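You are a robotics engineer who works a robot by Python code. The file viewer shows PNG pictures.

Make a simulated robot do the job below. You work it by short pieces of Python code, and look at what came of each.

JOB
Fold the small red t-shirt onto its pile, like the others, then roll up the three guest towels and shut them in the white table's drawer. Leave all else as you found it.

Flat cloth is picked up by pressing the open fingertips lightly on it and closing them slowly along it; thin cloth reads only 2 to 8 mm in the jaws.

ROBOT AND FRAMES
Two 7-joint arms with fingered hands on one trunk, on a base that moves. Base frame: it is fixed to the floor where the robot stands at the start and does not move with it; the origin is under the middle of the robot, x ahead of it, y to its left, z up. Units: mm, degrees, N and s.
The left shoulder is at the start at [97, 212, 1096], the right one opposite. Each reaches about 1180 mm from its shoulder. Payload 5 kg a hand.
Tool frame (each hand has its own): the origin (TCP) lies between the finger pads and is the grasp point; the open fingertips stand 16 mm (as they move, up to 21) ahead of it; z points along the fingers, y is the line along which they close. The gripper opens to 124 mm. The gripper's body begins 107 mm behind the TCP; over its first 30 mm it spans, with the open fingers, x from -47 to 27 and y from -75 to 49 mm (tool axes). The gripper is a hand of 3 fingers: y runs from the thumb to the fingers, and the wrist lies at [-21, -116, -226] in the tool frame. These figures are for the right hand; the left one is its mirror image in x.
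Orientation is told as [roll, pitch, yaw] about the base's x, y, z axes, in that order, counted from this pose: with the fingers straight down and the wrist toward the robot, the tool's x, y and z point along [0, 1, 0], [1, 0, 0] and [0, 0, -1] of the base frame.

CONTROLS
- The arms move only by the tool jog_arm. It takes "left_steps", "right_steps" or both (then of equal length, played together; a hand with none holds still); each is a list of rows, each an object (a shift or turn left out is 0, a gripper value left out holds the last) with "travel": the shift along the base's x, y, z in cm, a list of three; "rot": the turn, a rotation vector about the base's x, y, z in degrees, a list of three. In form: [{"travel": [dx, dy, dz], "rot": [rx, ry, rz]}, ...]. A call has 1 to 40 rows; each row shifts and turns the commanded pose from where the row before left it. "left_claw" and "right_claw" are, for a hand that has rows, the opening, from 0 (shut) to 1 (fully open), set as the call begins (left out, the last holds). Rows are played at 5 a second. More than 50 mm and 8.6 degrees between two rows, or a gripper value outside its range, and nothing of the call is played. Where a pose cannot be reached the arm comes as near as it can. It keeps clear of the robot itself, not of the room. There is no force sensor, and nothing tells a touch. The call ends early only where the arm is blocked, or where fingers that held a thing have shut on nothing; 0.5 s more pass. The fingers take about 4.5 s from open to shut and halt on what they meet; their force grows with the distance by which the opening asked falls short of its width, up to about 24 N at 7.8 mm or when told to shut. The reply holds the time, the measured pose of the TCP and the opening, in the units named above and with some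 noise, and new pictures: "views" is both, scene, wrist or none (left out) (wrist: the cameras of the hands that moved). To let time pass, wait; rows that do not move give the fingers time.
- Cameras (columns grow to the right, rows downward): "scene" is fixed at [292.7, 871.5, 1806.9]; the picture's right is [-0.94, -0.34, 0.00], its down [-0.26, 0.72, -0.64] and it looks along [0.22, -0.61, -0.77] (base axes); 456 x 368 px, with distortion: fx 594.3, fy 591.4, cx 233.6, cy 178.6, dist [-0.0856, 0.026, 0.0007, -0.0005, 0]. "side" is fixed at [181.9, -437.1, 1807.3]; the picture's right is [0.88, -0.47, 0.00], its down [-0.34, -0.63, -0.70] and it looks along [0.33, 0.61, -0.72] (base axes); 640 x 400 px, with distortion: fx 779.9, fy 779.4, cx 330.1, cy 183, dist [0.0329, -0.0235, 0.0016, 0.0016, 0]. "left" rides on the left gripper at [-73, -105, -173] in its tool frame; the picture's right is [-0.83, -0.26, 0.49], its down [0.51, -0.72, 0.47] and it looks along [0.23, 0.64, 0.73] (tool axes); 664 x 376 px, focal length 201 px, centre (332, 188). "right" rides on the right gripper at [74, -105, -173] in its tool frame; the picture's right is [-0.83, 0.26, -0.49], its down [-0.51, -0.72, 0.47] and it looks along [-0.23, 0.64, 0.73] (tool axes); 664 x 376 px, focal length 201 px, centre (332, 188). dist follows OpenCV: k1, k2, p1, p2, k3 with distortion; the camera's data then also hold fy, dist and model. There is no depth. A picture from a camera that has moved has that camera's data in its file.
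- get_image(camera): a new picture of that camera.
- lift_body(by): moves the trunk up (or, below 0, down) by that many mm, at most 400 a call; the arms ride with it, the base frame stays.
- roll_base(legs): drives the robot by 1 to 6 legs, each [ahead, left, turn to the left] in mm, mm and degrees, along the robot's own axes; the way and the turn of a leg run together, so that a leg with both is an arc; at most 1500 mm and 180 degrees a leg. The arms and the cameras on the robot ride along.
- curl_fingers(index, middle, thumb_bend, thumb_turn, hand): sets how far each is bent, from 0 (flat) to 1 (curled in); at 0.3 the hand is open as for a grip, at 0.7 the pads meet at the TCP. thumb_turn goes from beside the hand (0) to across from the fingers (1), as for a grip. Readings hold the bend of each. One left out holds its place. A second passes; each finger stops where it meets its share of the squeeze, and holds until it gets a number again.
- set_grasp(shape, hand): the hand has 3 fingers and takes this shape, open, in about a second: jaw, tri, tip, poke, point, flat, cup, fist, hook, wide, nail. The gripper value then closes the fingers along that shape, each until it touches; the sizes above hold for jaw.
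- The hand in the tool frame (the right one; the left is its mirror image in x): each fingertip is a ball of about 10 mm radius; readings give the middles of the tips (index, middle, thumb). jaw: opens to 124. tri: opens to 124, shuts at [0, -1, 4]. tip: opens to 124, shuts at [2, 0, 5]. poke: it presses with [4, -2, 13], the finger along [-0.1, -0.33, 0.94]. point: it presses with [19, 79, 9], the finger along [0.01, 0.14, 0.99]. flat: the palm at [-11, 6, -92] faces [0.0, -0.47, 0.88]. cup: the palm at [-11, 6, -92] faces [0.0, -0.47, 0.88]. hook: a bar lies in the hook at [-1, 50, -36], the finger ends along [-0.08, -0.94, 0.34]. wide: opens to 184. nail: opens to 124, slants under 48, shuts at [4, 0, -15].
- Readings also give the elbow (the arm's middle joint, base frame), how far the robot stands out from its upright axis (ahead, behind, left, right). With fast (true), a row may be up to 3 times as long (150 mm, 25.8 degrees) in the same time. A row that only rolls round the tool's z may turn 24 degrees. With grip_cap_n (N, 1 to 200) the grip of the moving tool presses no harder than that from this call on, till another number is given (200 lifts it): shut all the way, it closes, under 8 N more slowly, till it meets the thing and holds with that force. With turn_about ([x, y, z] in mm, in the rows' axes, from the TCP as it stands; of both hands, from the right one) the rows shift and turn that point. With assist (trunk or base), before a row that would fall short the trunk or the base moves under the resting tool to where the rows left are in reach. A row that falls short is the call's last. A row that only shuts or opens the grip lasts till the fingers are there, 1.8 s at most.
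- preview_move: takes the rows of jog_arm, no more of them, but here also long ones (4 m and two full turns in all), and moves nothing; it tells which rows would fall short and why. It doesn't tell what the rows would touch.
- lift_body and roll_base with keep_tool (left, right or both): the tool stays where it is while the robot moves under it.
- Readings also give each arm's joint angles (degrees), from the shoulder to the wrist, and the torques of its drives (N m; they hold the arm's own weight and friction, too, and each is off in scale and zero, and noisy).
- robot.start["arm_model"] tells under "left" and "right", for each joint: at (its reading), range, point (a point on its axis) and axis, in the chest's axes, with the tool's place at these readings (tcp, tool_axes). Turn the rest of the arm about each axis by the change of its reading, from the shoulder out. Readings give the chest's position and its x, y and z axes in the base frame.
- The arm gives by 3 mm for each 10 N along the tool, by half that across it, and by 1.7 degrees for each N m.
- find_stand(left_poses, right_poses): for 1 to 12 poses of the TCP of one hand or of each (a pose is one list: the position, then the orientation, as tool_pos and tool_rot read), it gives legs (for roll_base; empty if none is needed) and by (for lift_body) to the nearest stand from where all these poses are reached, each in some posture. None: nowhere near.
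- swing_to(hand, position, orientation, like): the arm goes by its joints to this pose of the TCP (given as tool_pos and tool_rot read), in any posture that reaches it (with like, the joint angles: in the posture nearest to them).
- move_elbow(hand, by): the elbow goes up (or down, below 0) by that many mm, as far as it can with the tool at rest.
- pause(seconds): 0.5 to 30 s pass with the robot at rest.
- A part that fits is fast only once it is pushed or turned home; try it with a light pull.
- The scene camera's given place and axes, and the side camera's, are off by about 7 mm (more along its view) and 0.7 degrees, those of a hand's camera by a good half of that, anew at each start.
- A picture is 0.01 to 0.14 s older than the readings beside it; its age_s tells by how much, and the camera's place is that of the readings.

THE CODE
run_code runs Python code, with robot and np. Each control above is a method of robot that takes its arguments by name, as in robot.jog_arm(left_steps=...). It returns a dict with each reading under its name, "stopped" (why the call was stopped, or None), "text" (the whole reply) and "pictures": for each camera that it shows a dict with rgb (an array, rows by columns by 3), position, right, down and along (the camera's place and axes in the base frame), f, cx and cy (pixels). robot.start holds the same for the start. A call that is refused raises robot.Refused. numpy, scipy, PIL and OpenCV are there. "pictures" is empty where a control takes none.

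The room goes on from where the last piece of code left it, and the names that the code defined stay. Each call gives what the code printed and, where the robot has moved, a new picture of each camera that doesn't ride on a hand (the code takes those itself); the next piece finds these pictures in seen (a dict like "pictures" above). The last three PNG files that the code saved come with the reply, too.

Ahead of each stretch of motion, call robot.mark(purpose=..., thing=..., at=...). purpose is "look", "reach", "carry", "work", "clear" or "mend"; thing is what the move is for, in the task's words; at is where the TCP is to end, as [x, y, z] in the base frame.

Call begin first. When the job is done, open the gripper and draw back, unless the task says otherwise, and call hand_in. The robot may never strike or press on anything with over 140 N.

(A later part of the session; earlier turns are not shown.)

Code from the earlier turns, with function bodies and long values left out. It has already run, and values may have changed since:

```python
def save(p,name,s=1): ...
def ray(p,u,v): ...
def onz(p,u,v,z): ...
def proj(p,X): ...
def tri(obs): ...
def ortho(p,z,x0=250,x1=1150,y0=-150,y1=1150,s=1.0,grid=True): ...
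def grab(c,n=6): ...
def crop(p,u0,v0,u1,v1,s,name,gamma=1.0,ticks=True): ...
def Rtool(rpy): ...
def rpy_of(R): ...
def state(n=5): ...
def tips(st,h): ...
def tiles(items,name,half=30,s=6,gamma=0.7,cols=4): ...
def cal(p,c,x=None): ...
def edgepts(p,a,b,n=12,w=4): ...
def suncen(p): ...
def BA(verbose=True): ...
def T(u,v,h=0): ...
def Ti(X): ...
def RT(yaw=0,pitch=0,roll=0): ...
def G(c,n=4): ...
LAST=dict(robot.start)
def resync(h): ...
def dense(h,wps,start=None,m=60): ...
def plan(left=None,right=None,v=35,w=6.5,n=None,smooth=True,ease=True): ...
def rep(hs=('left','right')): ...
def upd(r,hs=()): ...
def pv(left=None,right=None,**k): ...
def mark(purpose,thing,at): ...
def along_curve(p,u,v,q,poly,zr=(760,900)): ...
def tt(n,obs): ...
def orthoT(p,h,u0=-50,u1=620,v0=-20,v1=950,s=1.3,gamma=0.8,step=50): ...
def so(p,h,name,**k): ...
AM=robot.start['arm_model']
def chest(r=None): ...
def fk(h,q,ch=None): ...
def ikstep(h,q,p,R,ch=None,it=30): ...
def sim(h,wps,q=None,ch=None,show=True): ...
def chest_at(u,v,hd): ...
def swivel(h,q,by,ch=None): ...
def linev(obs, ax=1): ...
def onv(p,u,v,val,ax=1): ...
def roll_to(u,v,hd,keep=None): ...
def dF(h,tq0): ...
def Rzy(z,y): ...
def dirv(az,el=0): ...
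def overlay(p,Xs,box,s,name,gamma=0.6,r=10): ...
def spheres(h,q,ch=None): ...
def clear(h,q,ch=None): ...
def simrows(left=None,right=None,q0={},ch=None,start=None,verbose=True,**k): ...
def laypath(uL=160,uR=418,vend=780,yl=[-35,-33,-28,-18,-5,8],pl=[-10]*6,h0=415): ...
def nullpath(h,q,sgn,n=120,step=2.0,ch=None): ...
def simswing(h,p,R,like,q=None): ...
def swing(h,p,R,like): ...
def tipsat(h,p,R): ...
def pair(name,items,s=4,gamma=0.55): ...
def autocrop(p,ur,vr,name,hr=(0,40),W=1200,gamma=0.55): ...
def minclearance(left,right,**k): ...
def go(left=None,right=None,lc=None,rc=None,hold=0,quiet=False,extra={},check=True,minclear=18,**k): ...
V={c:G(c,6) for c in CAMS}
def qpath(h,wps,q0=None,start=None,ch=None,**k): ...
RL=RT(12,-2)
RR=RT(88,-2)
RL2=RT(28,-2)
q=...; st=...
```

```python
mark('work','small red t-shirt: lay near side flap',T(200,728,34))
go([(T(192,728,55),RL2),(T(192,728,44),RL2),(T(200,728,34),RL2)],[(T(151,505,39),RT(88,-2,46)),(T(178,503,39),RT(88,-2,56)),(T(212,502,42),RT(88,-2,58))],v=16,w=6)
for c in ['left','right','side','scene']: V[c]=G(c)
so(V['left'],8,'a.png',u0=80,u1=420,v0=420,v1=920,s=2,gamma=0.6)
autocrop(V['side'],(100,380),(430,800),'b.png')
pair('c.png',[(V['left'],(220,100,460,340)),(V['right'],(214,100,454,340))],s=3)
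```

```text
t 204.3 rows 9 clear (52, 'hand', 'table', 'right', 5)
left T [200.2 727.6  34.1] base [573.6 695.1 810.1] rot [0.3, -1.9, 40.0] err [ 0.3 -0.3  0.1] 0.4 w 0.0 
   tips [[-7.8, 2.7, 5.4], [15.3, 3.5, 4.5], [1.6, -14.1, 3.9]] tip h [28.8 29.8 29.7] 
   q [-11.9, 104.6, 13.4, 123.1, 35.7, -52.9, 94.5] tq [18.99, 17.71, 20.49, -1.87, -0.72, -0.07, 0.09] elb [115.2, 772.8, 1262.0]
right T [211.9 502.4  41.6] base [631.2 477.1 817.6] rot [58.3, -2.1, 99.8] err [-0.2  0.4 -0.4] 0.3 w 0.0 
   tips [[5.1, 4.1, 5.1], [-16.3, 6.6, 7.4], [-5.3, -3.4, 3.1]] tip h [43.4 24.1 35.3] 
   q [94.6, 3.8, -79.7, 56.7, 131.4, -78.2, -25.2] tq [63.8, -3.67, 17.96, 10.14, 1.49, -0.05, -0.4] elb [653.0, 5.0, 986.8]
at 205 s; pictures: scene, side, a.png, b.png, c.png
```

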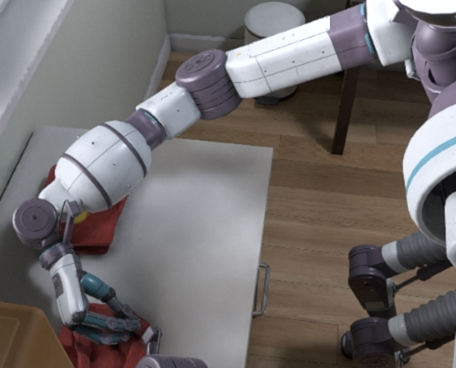

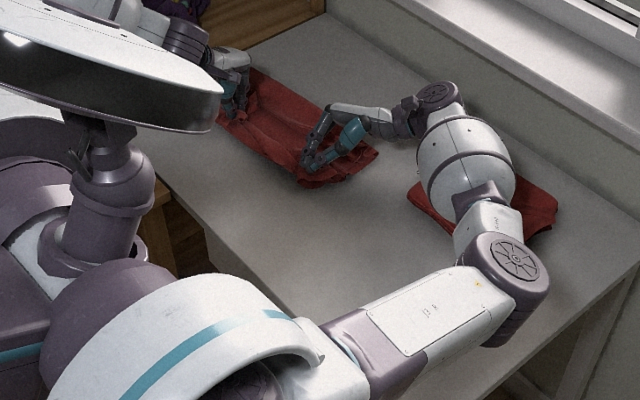

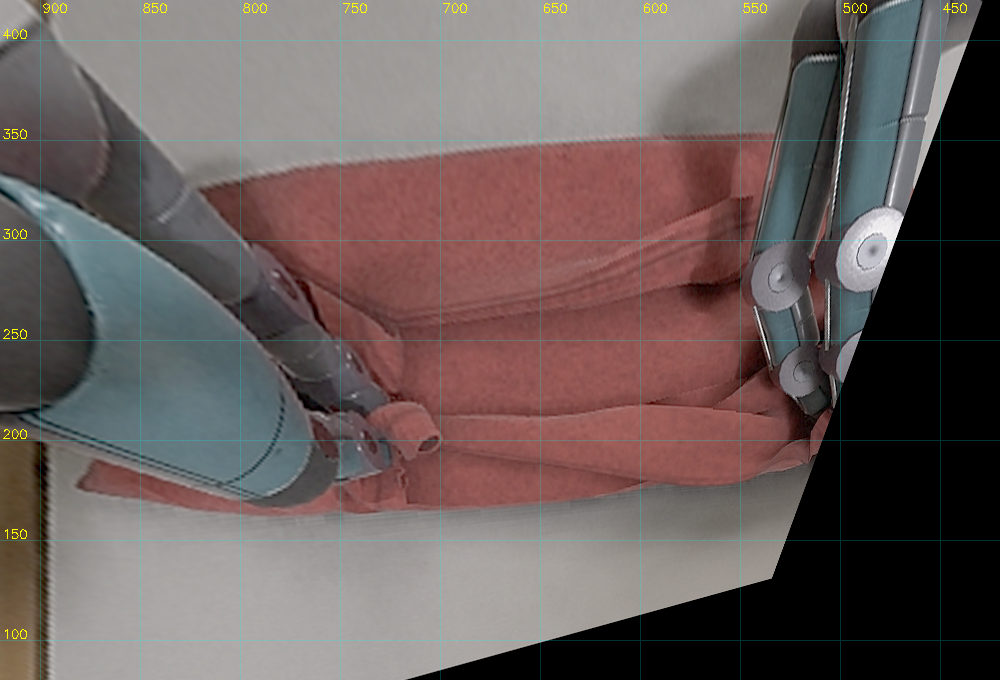

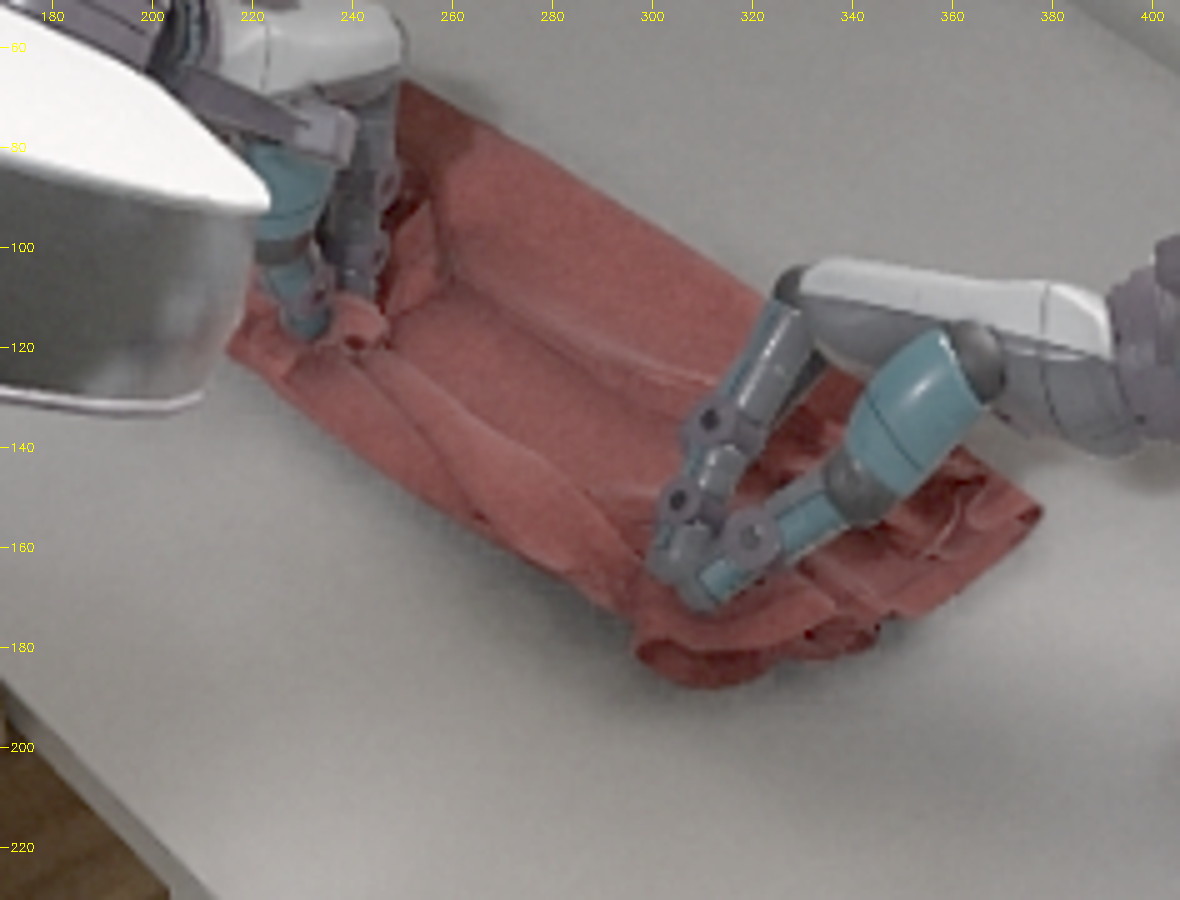

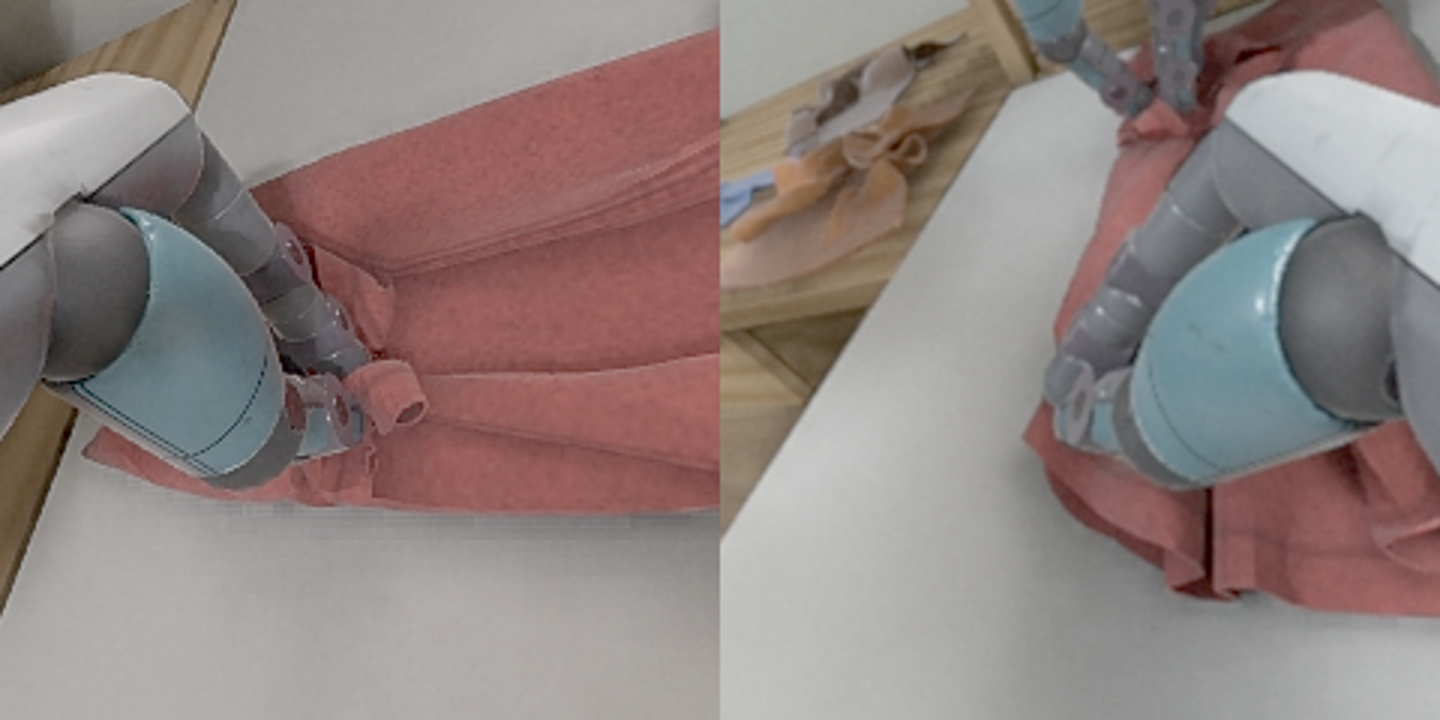

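```python
mark('mend','small red t-shirt: draw ruche out and turn the hem flap over',T(236,504,60))
L=[(T(198,728,48),RL2),(T(198,728,62),RL2),(T(208,728,68),RL2),(T(225,728,62),RL2),(T(240,728,40),RL2)]
R=[(T(176,503,46),RT(88,-2,55)),(T(150,504,52),RT(88,-2,52)),(T(170,504,70),RT(88,-2,56)),(T(203,504,74),RT(88,-2,60)),(T(238,504,62),RT(88,-2,62))]
simrows(L,R,v=18)
go(L,R,v=18,w=6)
for c in ['left','right','side','scene']: V[c]=G(c)
so(V['left'],8,'a.png',u0=80,u1=420,v0=420,v1=920,s=2,gamma=0.6)
autocrop(V['side'],(100,380),(430,800),'b.png')
pair('c.png',[(V['left'],(220,100,460,340)),(V['right'],(214,100,454,340))],s=3)
```

```text
left 11 rows err 0.2 clear (46, 'fore', 'post', 9) q [-17. 111.  18. 118.  39. -49.  97.] elb [-190.  883.  511.] wr [121. 689. 261.]
right 11 rows err 0.1 clear (24, 'wrist', 'sill', 10) q [ 96.   0. -79.  48. 134. -84. -26.] elb [140.  65. 224.] wr [443. 378. 145.]
  arm-arm (118, 'cam', 'hand', 4)
t 208.0 rows 11 clear (24, 'wrist', 'sill', 'right', 10)
left T [240.3 727.7  39.7] base [612.8 703.4 815.7] rot [0.2, -2.2, 40.0] err [ 0.4 -0.3 -0.3] 0.3 w 0.0 
   tips [[-7.8, 2.7, 5.4], [15.3, 3.5, 4.5], [1.6, -14.1, 3.9]] tip h [34.4 35.4 35.3] 
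   q [-17.2, 110.6, 18.1, 118.6, 38.2, -49.8, 97.0] tq [22.1, 15.24, 20.03, -3.46, -0.57, -0.12, 0.1] elb [161.1, 766.9, 1285.1]
right T [239.4 504.4  60. ] base [657.7 484.7 836. ] rot [62.0, -2.0, 99.8] err [ 1.3  0.7 -2. ] 0.0 w 0.0 
   tips [[4.1, 5.0, 5.3], [-16.3, 6.6, 7.4], [-3.9, -4.5, 3.2]] tip h [61.3 42.4 54.9] 
   q [95.8, 0.1, -77.7, 47.5, 133.5, -84.4, -26.0] tq [64.74, -5.02, 16.4, 9.81, 1.55, -0.27, -0.41] elb [649.2, 36.2, 997.1]
at 208 s; pictures: scene, side, a.png, b.png, c.png
```

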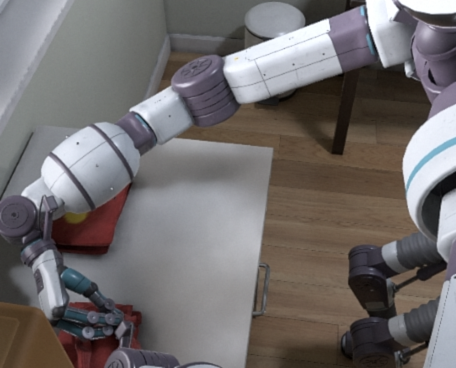

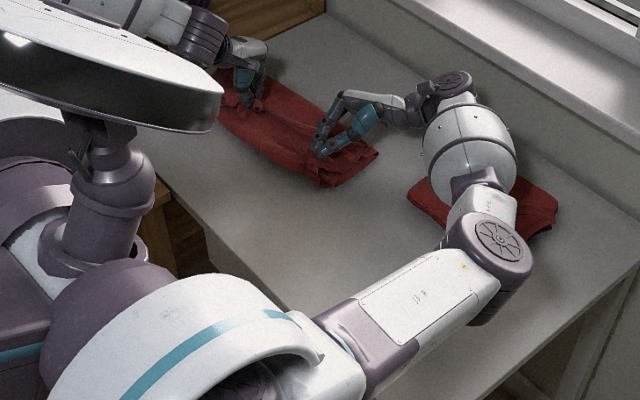

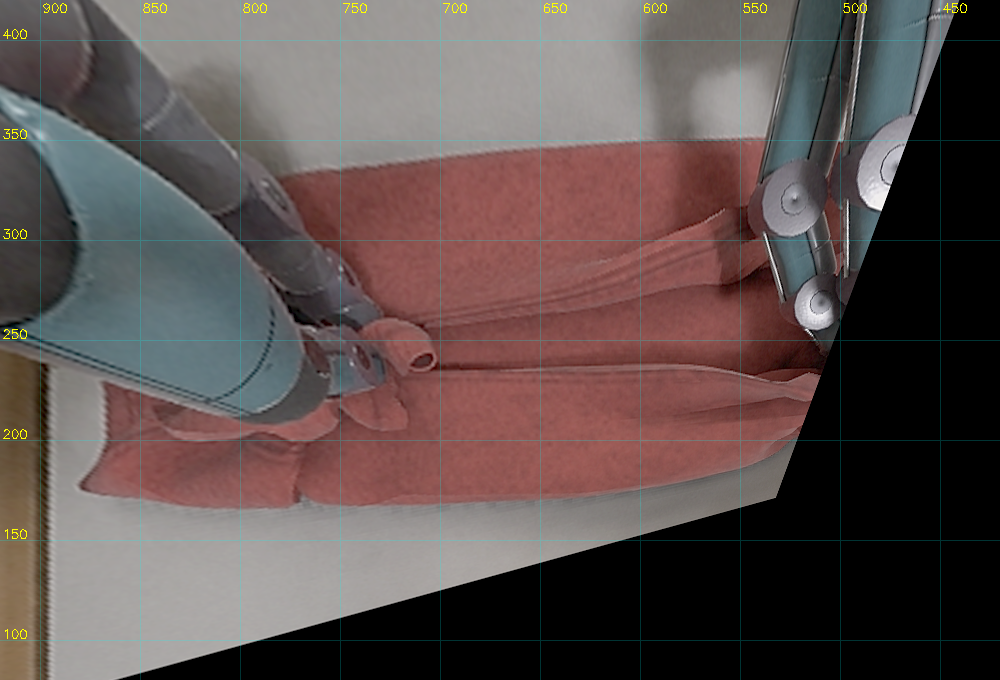

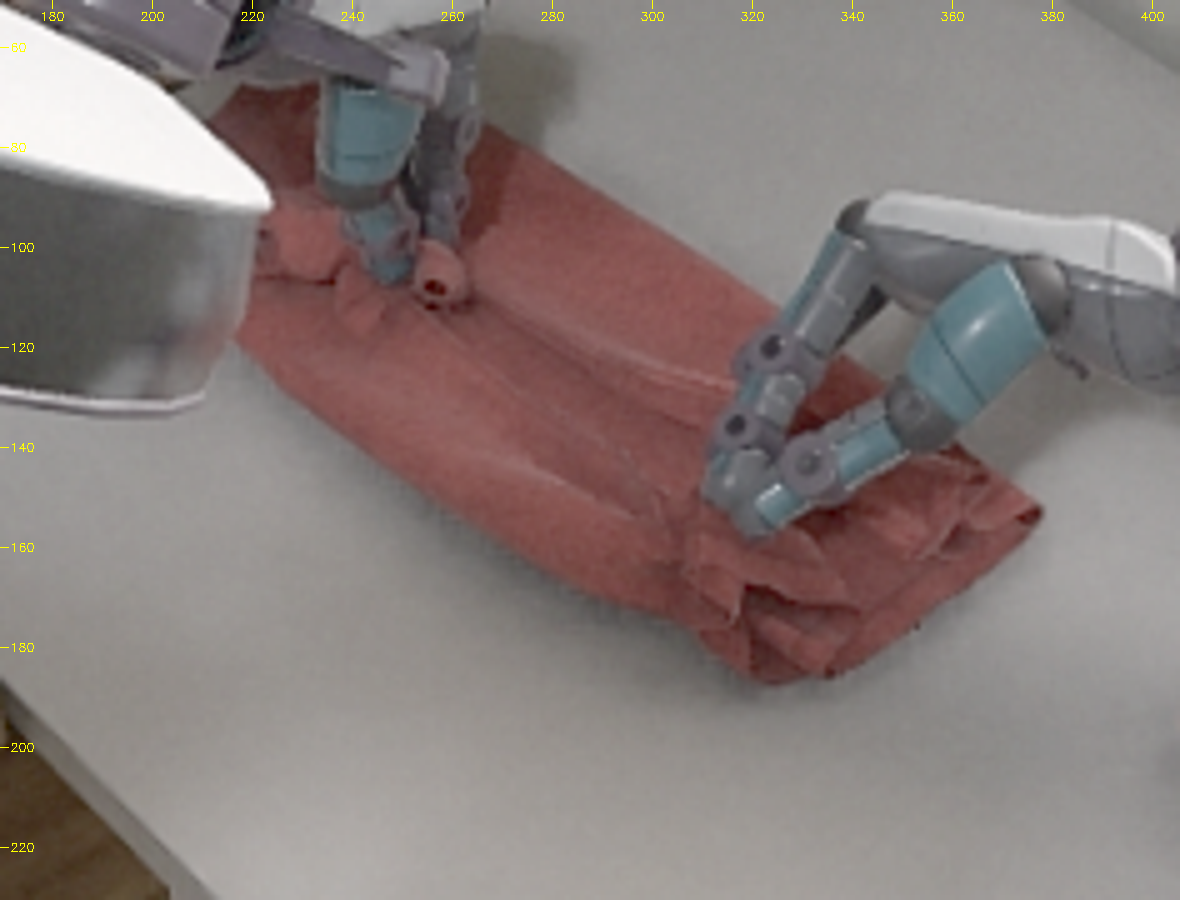

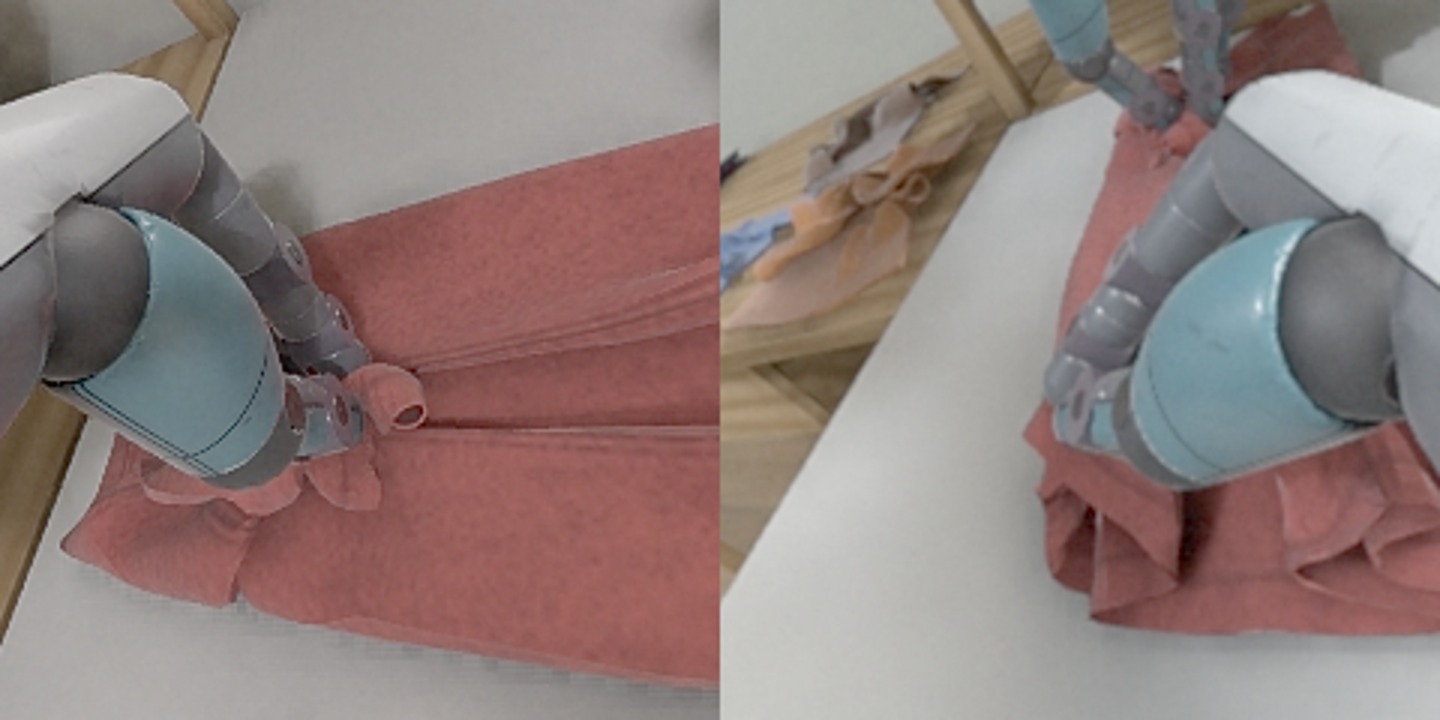

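```python
mark('clear','small red t-shirt: let the hem go',T(240,498,64))
go(None,[(T(240,500,62),RT(88,-2,62))],rc=0.36,n=5,hold=3)
for c in ['left','right','side','scene']: V[c]=G(c)
so(V['left'],8,'a.png',u0=80,u1=420,v0=420,v1=920,s=2,gamma=0.6)
autocrop(V['side'],(100,380),(430,800),'b.png')
pair('c.png',[(V['left'],(220,100,460,340)),(V['right'],(214,100,454,340))],s=3)
print(LAST['chest position'],LAST['chest axes'])
```

```text
t 211.2 rows 8 clear (22, 'wrist', 'sill', 'right', 3)
right T [240.6 500.1  61.1] base [659.8 480.7 837.1] rot [62.0, -2.0, 99.8] err [ 0.6  0.2 -0.9] 0.0 w 45.0 
   tips [[9.3, 32.5, 5.1], [-14.2, 32.5, 5.2], [0.3, -33.1, 3.7]] tip h [68.  47.3 58.5] 
   q [96.4, 0.6, -78.9, 47.8, 134.8, -84.2, -26.4] tq [65.54, -4.47, 16.57, 9.22, 1.6, -0.16, -0.31] elb [651.1, 31.9, 1001.2]
[163.4, 89.4, 1201.3] [[0.8316, 0.2224, -0.509], [-0.2583, 0.9661, 0.0], [0.4917, 0.1315, 0.8608]]
at 211 s; pictures: scene, side, a.png, b.png, c.png
```

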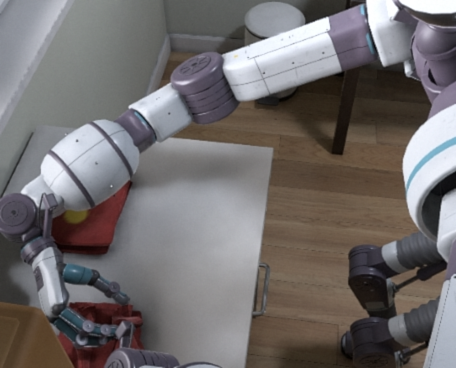

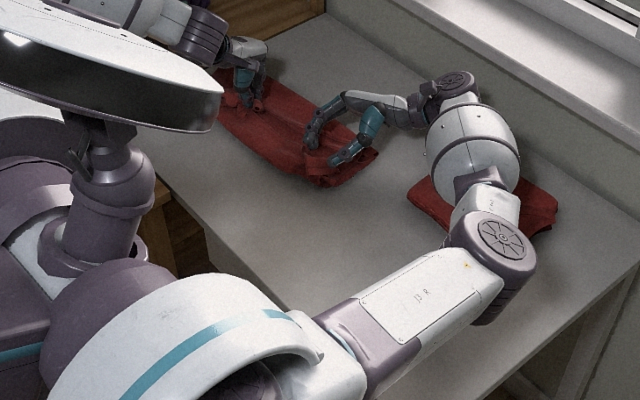

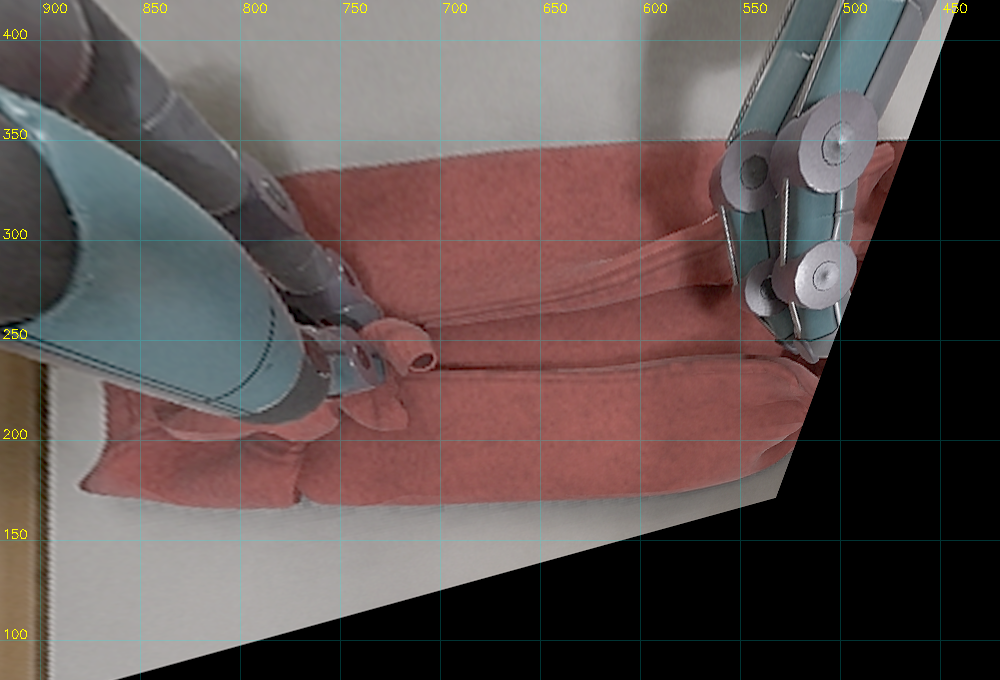

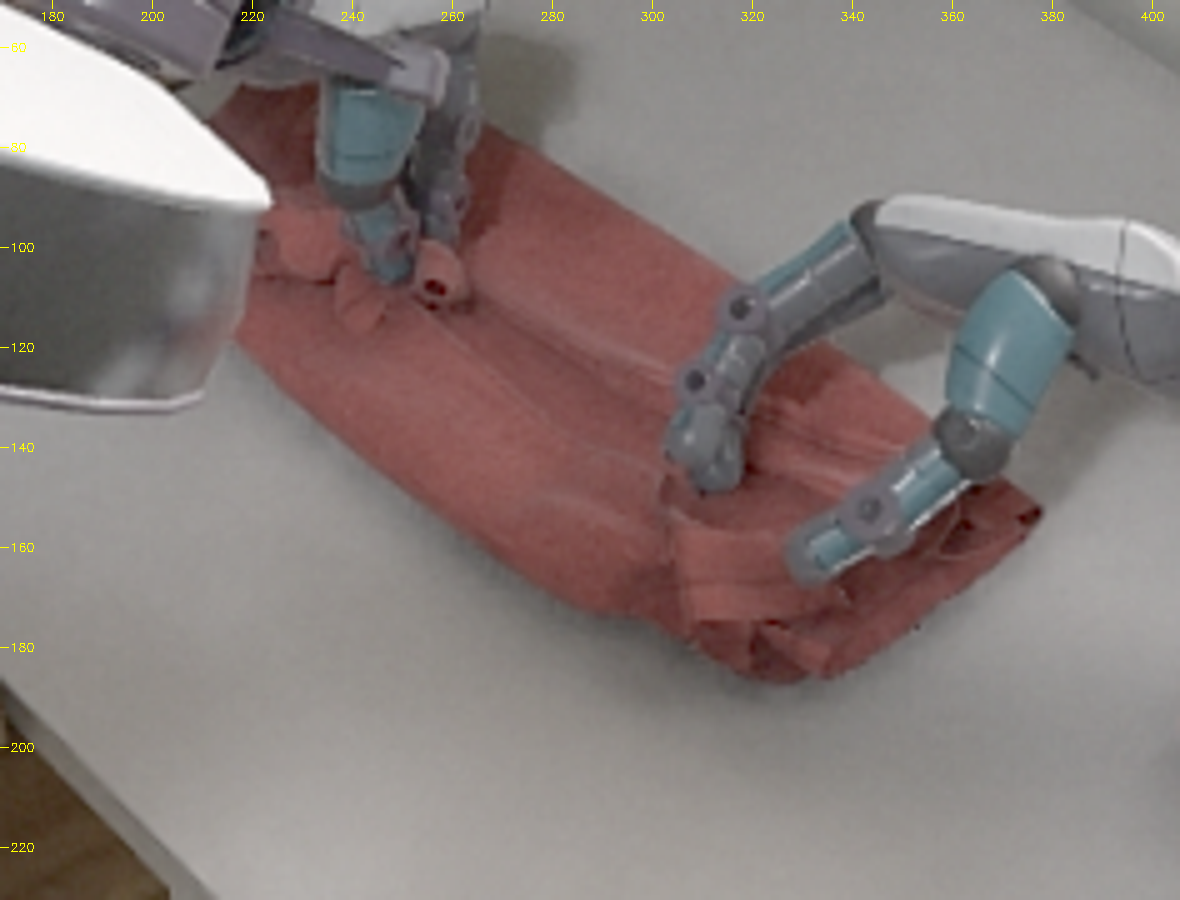

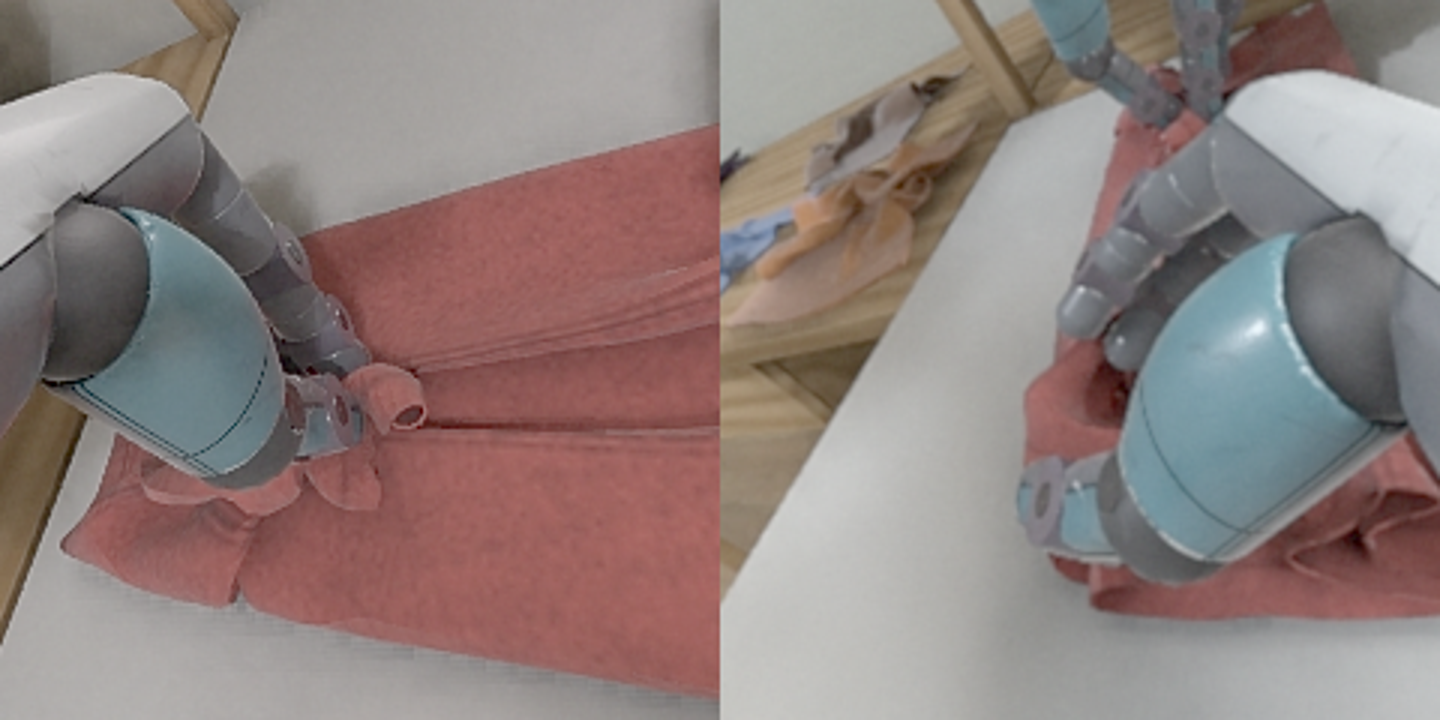

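```python
for yl,yr in [(-85,88),(-70,80),(-60,70)]:
    print('=====',yl,yr)
    RLn=RT(yl,-2);RRn=RT(yr,-2)
    q,st=simrows([(T(240,726,90),RT(20,-2)),(T(225,620,125),RT(-30,-2)),(T(225,500,115),RLn)],[(T(255,497,100),RT(88,-2,48)),(T(300,490,120),RT(85,-2,20)),(T(325,487,115),RRn)])
    q,st=simrows([(T(225,495,26),RLn)],[(T(325,487,26),RRn)],q0=q,start=st)
    q,st=simrows([(T(260,470,90),RLn),(T(345,360,200),RLn),(T(345,270,170),RLn),(T(345,195,65),RLn)],[(T(360,462,90),RRn),(T(445,360,200),RRn),(T(445,270,170),RRn),(T(445,195,65),RRn)],q0=q,start=st)
```

```text
===== -85 88
left 20 rows err 0.6 clear (40, 'fore', 'post', 3) q [-13. 147.   6. 109.  17.  37.  60.] elb [-30. 705. 682.] wr [235. 625. 336.]
right 20 rows err 0.2 clear (20, 'wrist', 'sill', 0) q [114.  14. -90.  83.  96. -50. -20.] elb [176. -48. 359.] wr [342. 363. 336.]
  arm-arm (19, 'hand', 'hand', 19)
left 5 rows err 0.2 clear (77, 'hand', 'table', 4) q [-24. 145.  10. 106.  17.  31.  55.] elb [  8. 719. 614.] wr [235. 620. 247.]
right 5 rows err 0.1 clear (77, 'hand', 'table', 4) q [108.  13. -93.  80.  93. -46. -23.] elb [169. -40. 311.] wr [342. 363. 247.]
  arm-arm (18, 'hand', 'hand', 0)
left 16 rows err 36.0 clear (89, 'hand', 'table', 0) q [-62. 147.  78.  91. -68.  43. 140.] elb [ 87. 685. 390.] wr [359. 352. 286.]
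right 16 rows err 0.2 clear (40, 'wrist', 'sill', 15) q [107.  34. -82.  75. 109. -60. -53.] elb [ 120. -209.  319.] wr [462.  71. 286.]
  arm-arm (15, 'hand', 'hand', 11)
===== -70 80
left 18 rows err 0.2 clear (40, 'fore', 'post', 3) q [-26. 118.  38. 114. 129. -34. -53.] elb [-125.  856.  523.] wr [203. 623. 336.]
right 18 rows err 0.0 clear (20, 'wrist', 'sill', 0) q [116.  15. -93.  87.  90. -47.  -7.] elb [177. -54. 374.] wr [325. 362. 336.]
  arm-arm (20, 'hand', 'hand', 17)
left 5 rows err 0.2 clear (32, 'elbow', 'post', 4) q [-37. 120.  39. 111. 129. -26. -58.] elb [-91. 846. 489.] wr [203. 618. 247.]
right 5 rows err 0.1 clear (77, 'hand', 'table', 4) q [110.  14. -96.  84.  86. -42.  -9.] elb [172. -47. 327.] wr [325. 362. 247.]
  arm-arm (19, 'hand', 'hand', 0)
left 16 rows err 22.0 clear (31, 'elbow', 'post', 1) q [-58. 147.  72.  97.  98. -35. -13.] elb [ 87. 686. 415.] wr [325. 335. 286.]
right 16 rows err 0.2 clear (44, 'hand', 'sill', 14) q [108.  36. -85.  79. 106. -54. -43.] elb [ 115. -223.  329.] wr [444.  70. 286.]
  arm-arm (15, 'hand', 'hand', 13)
===== -60 70
left 16 rows err 0.1 clear (40, 'fore', 'post', 3) q [-22. 118.  32. 117. 121. -27. -37.] elb [-132.  855.  540.] wr [182. 618. 336.]
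right 16 rows err 0.0 clear (20, 'wrist', 'sill', 0) q [119.  15. -97.  90.  81. -44.  12.] elb [178. -57. 397.] wr [303. 364. 336.]
  arm-arm (20, 'hand', 'hand', 15)
left 5 rows err 0.2 clear (35, 'elbow', 'post', 4) q [-32. 121.  33. 114. 119. -18. -40.] elb [-92. 843. 509.] wr [182. 613. 247.]
right 5 rows err 0.1 clear (77, 'hand', 'table', 4) q [ 113.   14. -101.   87.   76.  -39.   12.] elb [175. -49. 348.] wr [303. 363. 247.]
  arm-arm (19, 'hand', 'hand', 1)
left 16 rows err 14.3 clear (35, 'elbow', 'post', 0) q [-57. 147.  71. 100.  83. -34.   9.] elb [ 87. 686. 420.] wr [303. 323. 286.]
right 16 rows err 0.2 clear (45, 'hand', 'sill', 14) q [111.  38. -91.  84. 101. -47. -29.] elb [ 110. -237.  348.] wr [423.  71. 286.]
  arm-arm (16, 'hand', 'hand', 12)
at 211 s; pictures: none, as the robot has not moved
```

```python
print(AM['left']['range'])
def postures(h,p,R,n=60,ch=None,seed=0):
    rng=np.random.default_rng(seed);lim=np.array(AM[h]['range']);out=[]
    for i in range(n):
        q,e=ikstep(h,rng.uniform(lim[:,0]*.7,lim[:,1]*.7),p,R,ch,it=150)
        if e<1: out.append(q)
    return out
for yl in [-85,-60]:
    print('==',yl)
    Ps=postures('left',T(225,495,115),RT(yl,-2),n=30)
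    for q in sorted(Ps,key=lambda q:fk('left',q)[2][3][2]): print(q.round(0),Ti(fk('left',q)[2][3]).round(0),clear('left',q))
```

```text
[[-66.0, 170.0], [-23.0, 147.0], [-147.0, 147.0], [2.0, 144.0], [-164.0, 164.0], [-115.0, 115.0], [-172.0, 172.0]]
== -85
[  58.   27.   -1.  109. -104.  115.  130.] [-102.  657.   52.] (-56, 'elbow', 'towels')
[  58.   27.   -1.  109. -104.  115.  130.] [-102.  657.   52.] (-56, 'elbow', 'towels')
[ 60.  41. -14. 109.  87. -99. -48.] [-125.  750.  114.] (-11, 'elbow', 'towels')
[ 61.  42. -15. 109.  88. -99. -48.] [-126.  755.  119.] (-6, 'elbow', 'towels')
[ 62.  46. -19. 109. -90.  94. 132.] [-130.  777.  141.] (16, 'elbow', 'towels')
[ 62.  46. -19. 109.  90. -94. -48.] [-130.  777.  141.] (16, 'elbow', 'towels')
[ 65.  51. -25. 109. -86.  88. 132.] [-134.  803.  175.] (50, 'elbow', 'towels')
[ 83.  63. -53. 109. 105. -72. -51.] [-136.  855.  284.] (63, 'fore', 'board1')
[ 91.  65. -63. 109. -72.  68. 128.] [-135.  862.  314.] (57, 'fore', 'post')
[-66. 113.  88. 109. -63.  58. 123.] [-127.  870.  389.] (49, 'fore', 'post')
[-66. 113.  88. 109. 117. -58. -57.] [-127.  870.  389.] (49, 'fore', 'post')
[-66. 113.  88. 109. 117. -58. -57.] [-127.  870.  389.] (49, 'fore', 'post')
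[ 126.   66. -106.  109.  -58.   54.  120.] [-121.  868.  426.] (48, 'fore', 'post')
[ 142.   63. -127.  109.  -49.   47.  114.] [-109.  857.  482.] (42, 'elbow', 'post')
[-32. 120.  44. 109. 137. -44. -70.] [-102.  847.  512.] (40, 'elbow', 'post')
[-32. 120.  44. 109. -43.  44. 110.] [-101.  847.  513.] (40, 'elbow', 'post')
[-26. 123.  36. 109. -36.  41. 104.] [-93. 834. 543.] (41, 'elbow', 'post')
[ 156.   55. -147.  109.  -33.   40.  102.] [-88. 827. 556.] (43, 'elbow', 'post')
[148. -23. 135. 109.  86.  89.  17.] [100. 290. 599.] (166, 'hand', 'table')
[ 148.  -23.  135.  109.  -94.  -89. -163.] [100. 290. 599.] (166, 'hand', 'table')
[-13. 147.   6. 109.  17.  36.  60.] [-29. 705. 681.] (129, 'elbow', 'post')
== -60
[  53.   20.    7.  118. -120.  113.  145.] [-124.  612.   16.] (-48, 'elbow', 'desk')
[  53.   23.    5.  118.   63. -110.  -34.] [-131.  635.   24.] (-56, 'elbow', 'desk')
[  53.   24.    4.  118.   63. -109.  -33.] [-133.  640.   26.] (-54, 'elbow', 'desk')
[  53.   36.   -4.  118. -109.   97.  152.] [-155.  721.   70.] (-55, 'elbow', 'towels')
[ 54.  43.  -9. 118.  75. -90. -26.] [-164.  760.  103.] (-22, 'elbow', 'towels')
[  54.   45.  -11.  118. -103.   88.  154.] [-167.  773.  115.] (-10, 'elbow', 'towels')
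[ 55.  45. -12. 118.  77. -88. -26.] [-167.  775.  117.] (-8, 'elbow', 'towels')
[ 55.  45. -12. 118.  77. -87. -25.] [-167.  775.  117.] (-8, 'elbow', 'towels')
[ 64.  60. -30. 118.  85. -71. -23.] [-177.  846.  221.] (96, 'elbow', 'towels')
[ 94.  71. -69. 118.  95. -53. -23.] [-171.  881.  342.] (73, 'fore', 'post')
[-66. 108.  87. 118. -81.  46. 156.] [-164.  884.  393.] (67, 'fore', 'post')
[-66. 108.  87. 118.  99. -46. -24.] [-164.  884.  393.] (67, 'fore', 'post')
[-66. 108.  87. 118.  99. -46. -24.] [-164.  884.  393.] (67, 'fore', 'post')
[-38. 111.  54. 118. -73.  36. 152.] [-149.  876.  469.] (63, 'fore', 'post')
[ 158.   62. -147.  118.  -60.   26.  144.] [-129.  854.  540.] (62, 'elbow', 'post')
[-22. 119.  33. 118. -60.  26. 144.] [-129.  853.  541.] (62, 'elbow', 'post')
[152. -23. 138. 118. 100.  81.  29.] [ 88. 289. 623.] (166, 'hand', 'table')
[ 152.  -23.  138.  118.  -80.  -81. -151.] [ 88. 289. 623.] (166, 'hand', 'table')
[-12. 132.  15. 118. -22.  16. 112.] [-94. 796. 630.] (69, 'elbow', 'post')
[ -9. 146.   3. 118.  38.  18.  59.] [-54. 714. 698.] (126, 'elbow', 'post')
at 211 s; pictures: none, as the robot has not moved
```

```python
mark('reach','small red t-shirt (hem)',T(277,470,105))
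go(None,[(T(250,492,88),RT(88,-2,48)),(T(268,478,105),RT(88,-2,22)),(T(277,470,105),RT(88,-2))],v=30,w=7.5)
for c in ['left','right','side','scene']: V[c]=G(c)
so(V['right'],12,'a.png',u0=120,u1=400,v0=400,v1=760,s=3,gamma=0.6)
autocrop(V['side'],(150,380),(430,700),'b.png')
autocrop(V['scene'],(150,400),(400,600),'c.png')
```

```text
t 213.7 rows 10 clear (21, 'wrist', 'sill', 'right', 0)
right T [277.2 470.4 105.2] base [701.7 459.2 881.2] rot [0.1, -1.8, 99.8] err [0.1 0.5 0.2] 0.2 w 45.0 
   tips [[9.3, 32.5, 5.1], [-14.2, 32.5, 5.2], [0.3, -33.1, 3.7]] tip h [101.1 101.  100.5] 
   q [113.0, 17.8, -91.0, 92.8, 90.7, -48.9, -12.7] tq [61.3, 0.32, 25.14, 3.85, 0.27, 1.02, -0.2] elb [710.0, -99.0, 1130.1]
at 214 s; pictures: scene, side, a.png, b.png, c.png
```

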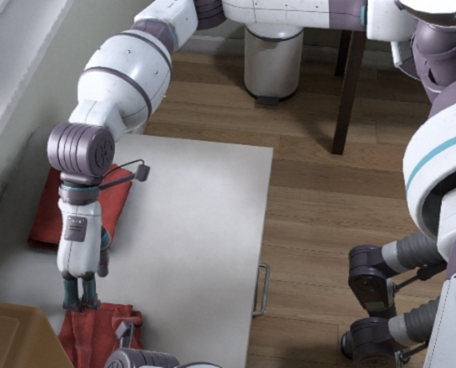

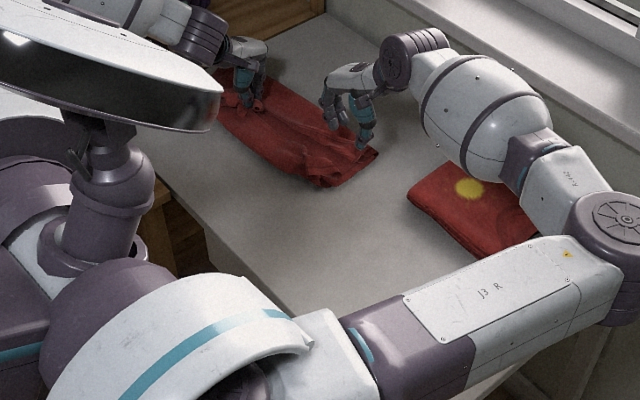

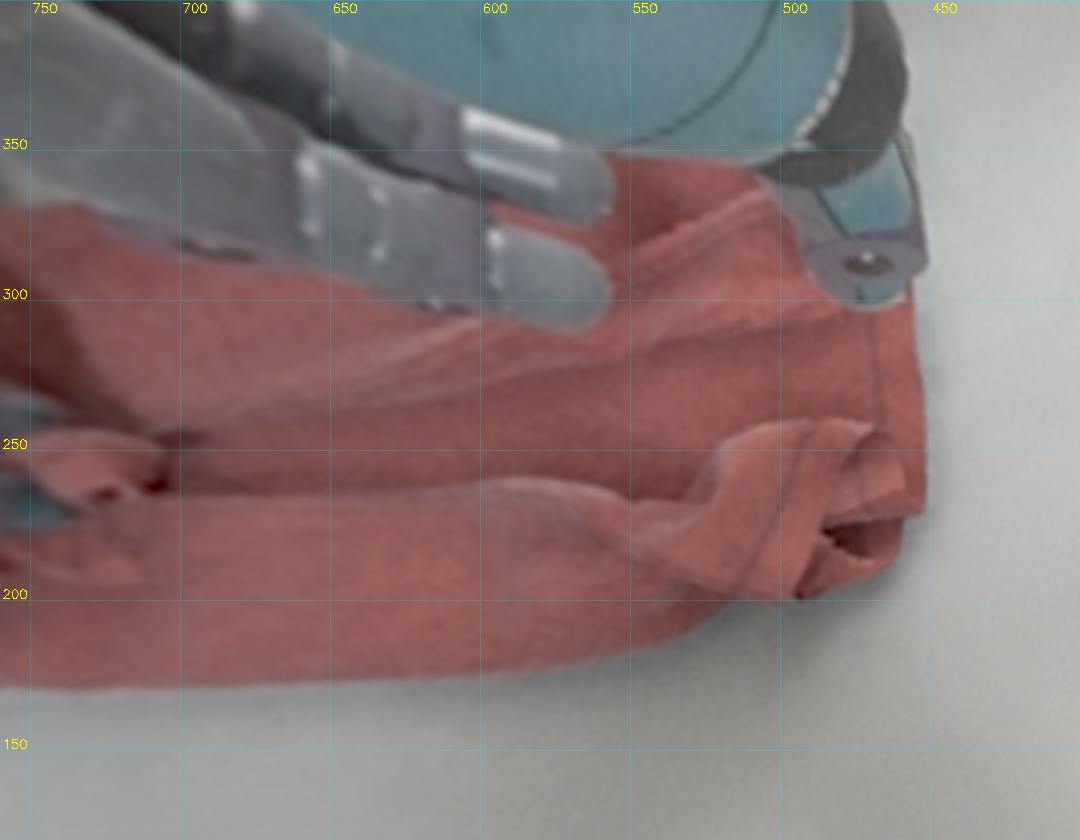

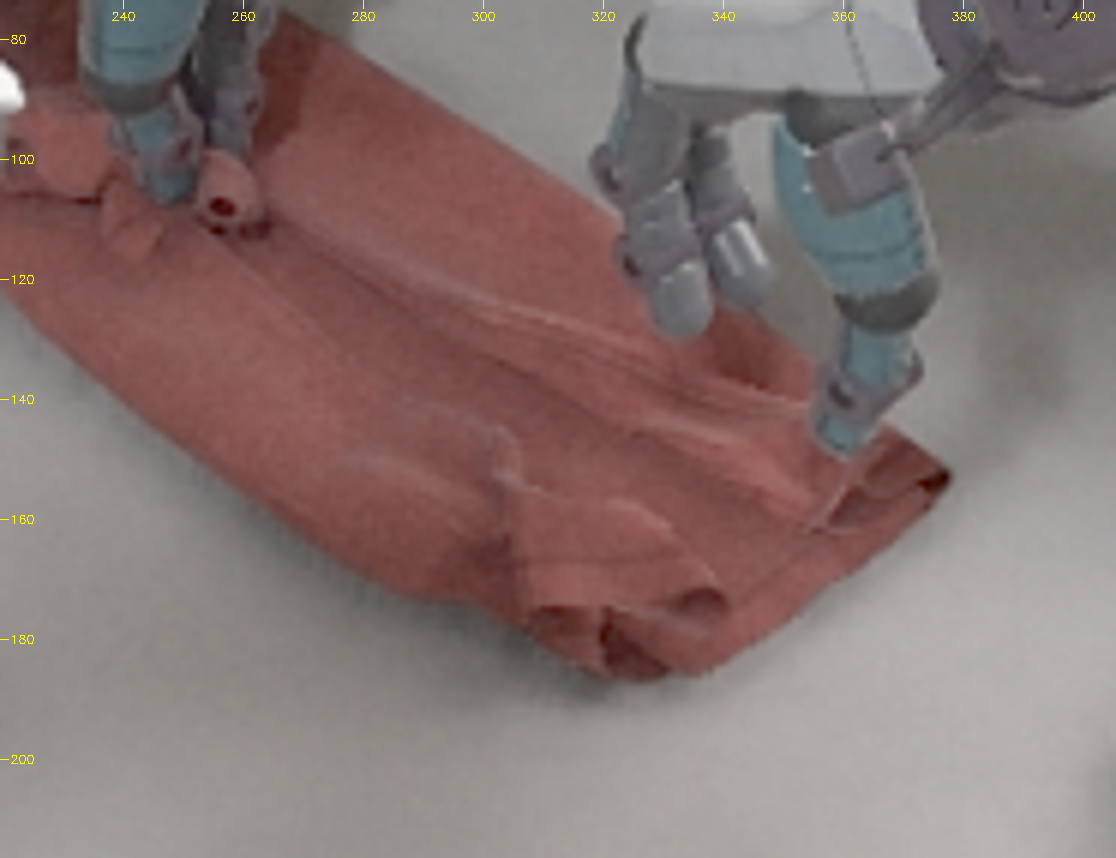

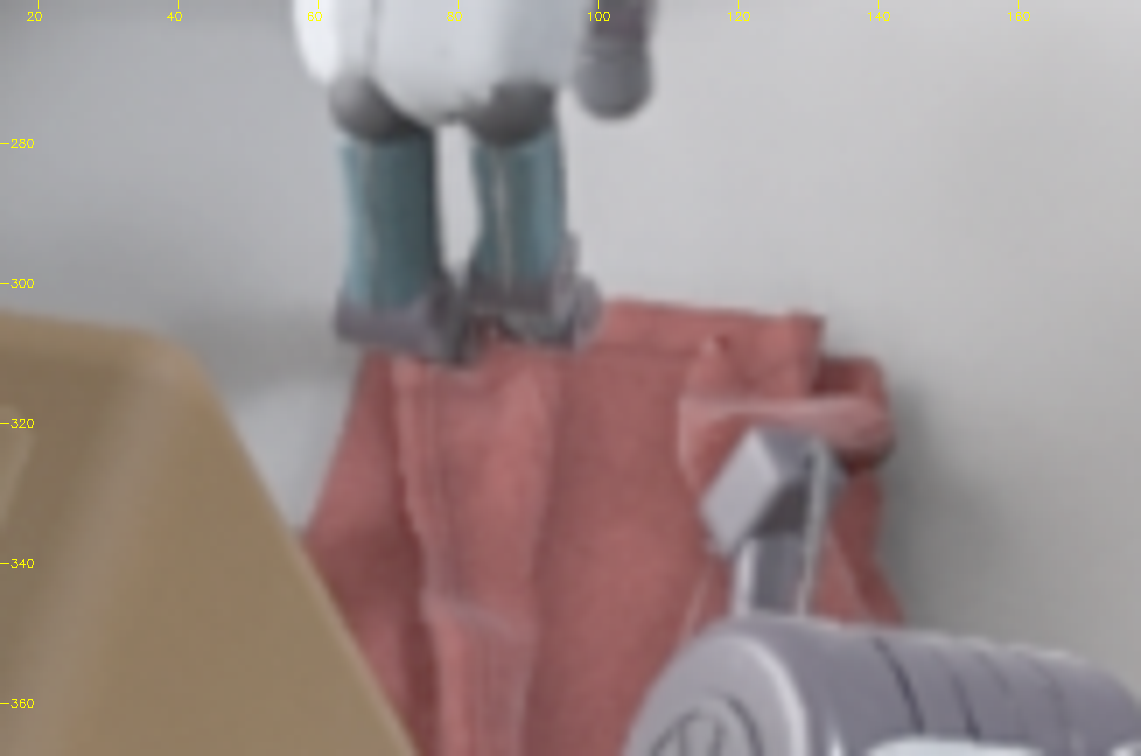

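```python
def oh(cam,u,v,h):
    q=proj(V[cam],T(u,v,h))[0];return (cam,q[0],q[1])
tt('corner',[oh('right',200,493,12),('side',308.3,175.3)])
tt('loop top',[oh('right',257,468,12),('side',338,171)])
tt('loop left',[oh('right',248,521,12),('side',307,153)])
tt('front low',[oh('right',213,463,12),('side',324,186)])
tt('back fold',[oh('right',229,452,12),('side',335.5,185.5)])
tt('mid',[oh('right',223,486,12),('side',320,175)])
autocrop(V['right'],(170,330),(440,580),'a.png',gamma=0.6)
autocrop(V['left'],(170,330),(440,620),'b.png',gamma=0.6)
```

```text
corner [199. 490.  23.] [621.1 462.7 799.1] [2.7, 2.7]
loop top [254. 470.  16.] [679.2 453.6 791.7] [3.7, 3.7]
loop left [244. 536.  11.] [655.4 516.2 786.9] [13.3, 13.3]
front low [213. 465.   8.] [639.8 440.8 783.7] [0.6, 0.6]
back fold [230. 453.   8.] [658.5 432.7 783.7] [0.1, 0.1]
mid [222. 487.  13.] [644.6 464.2 788.6] [1.4, 1.4]
at 214 s; pictures: a.png, b.png
```

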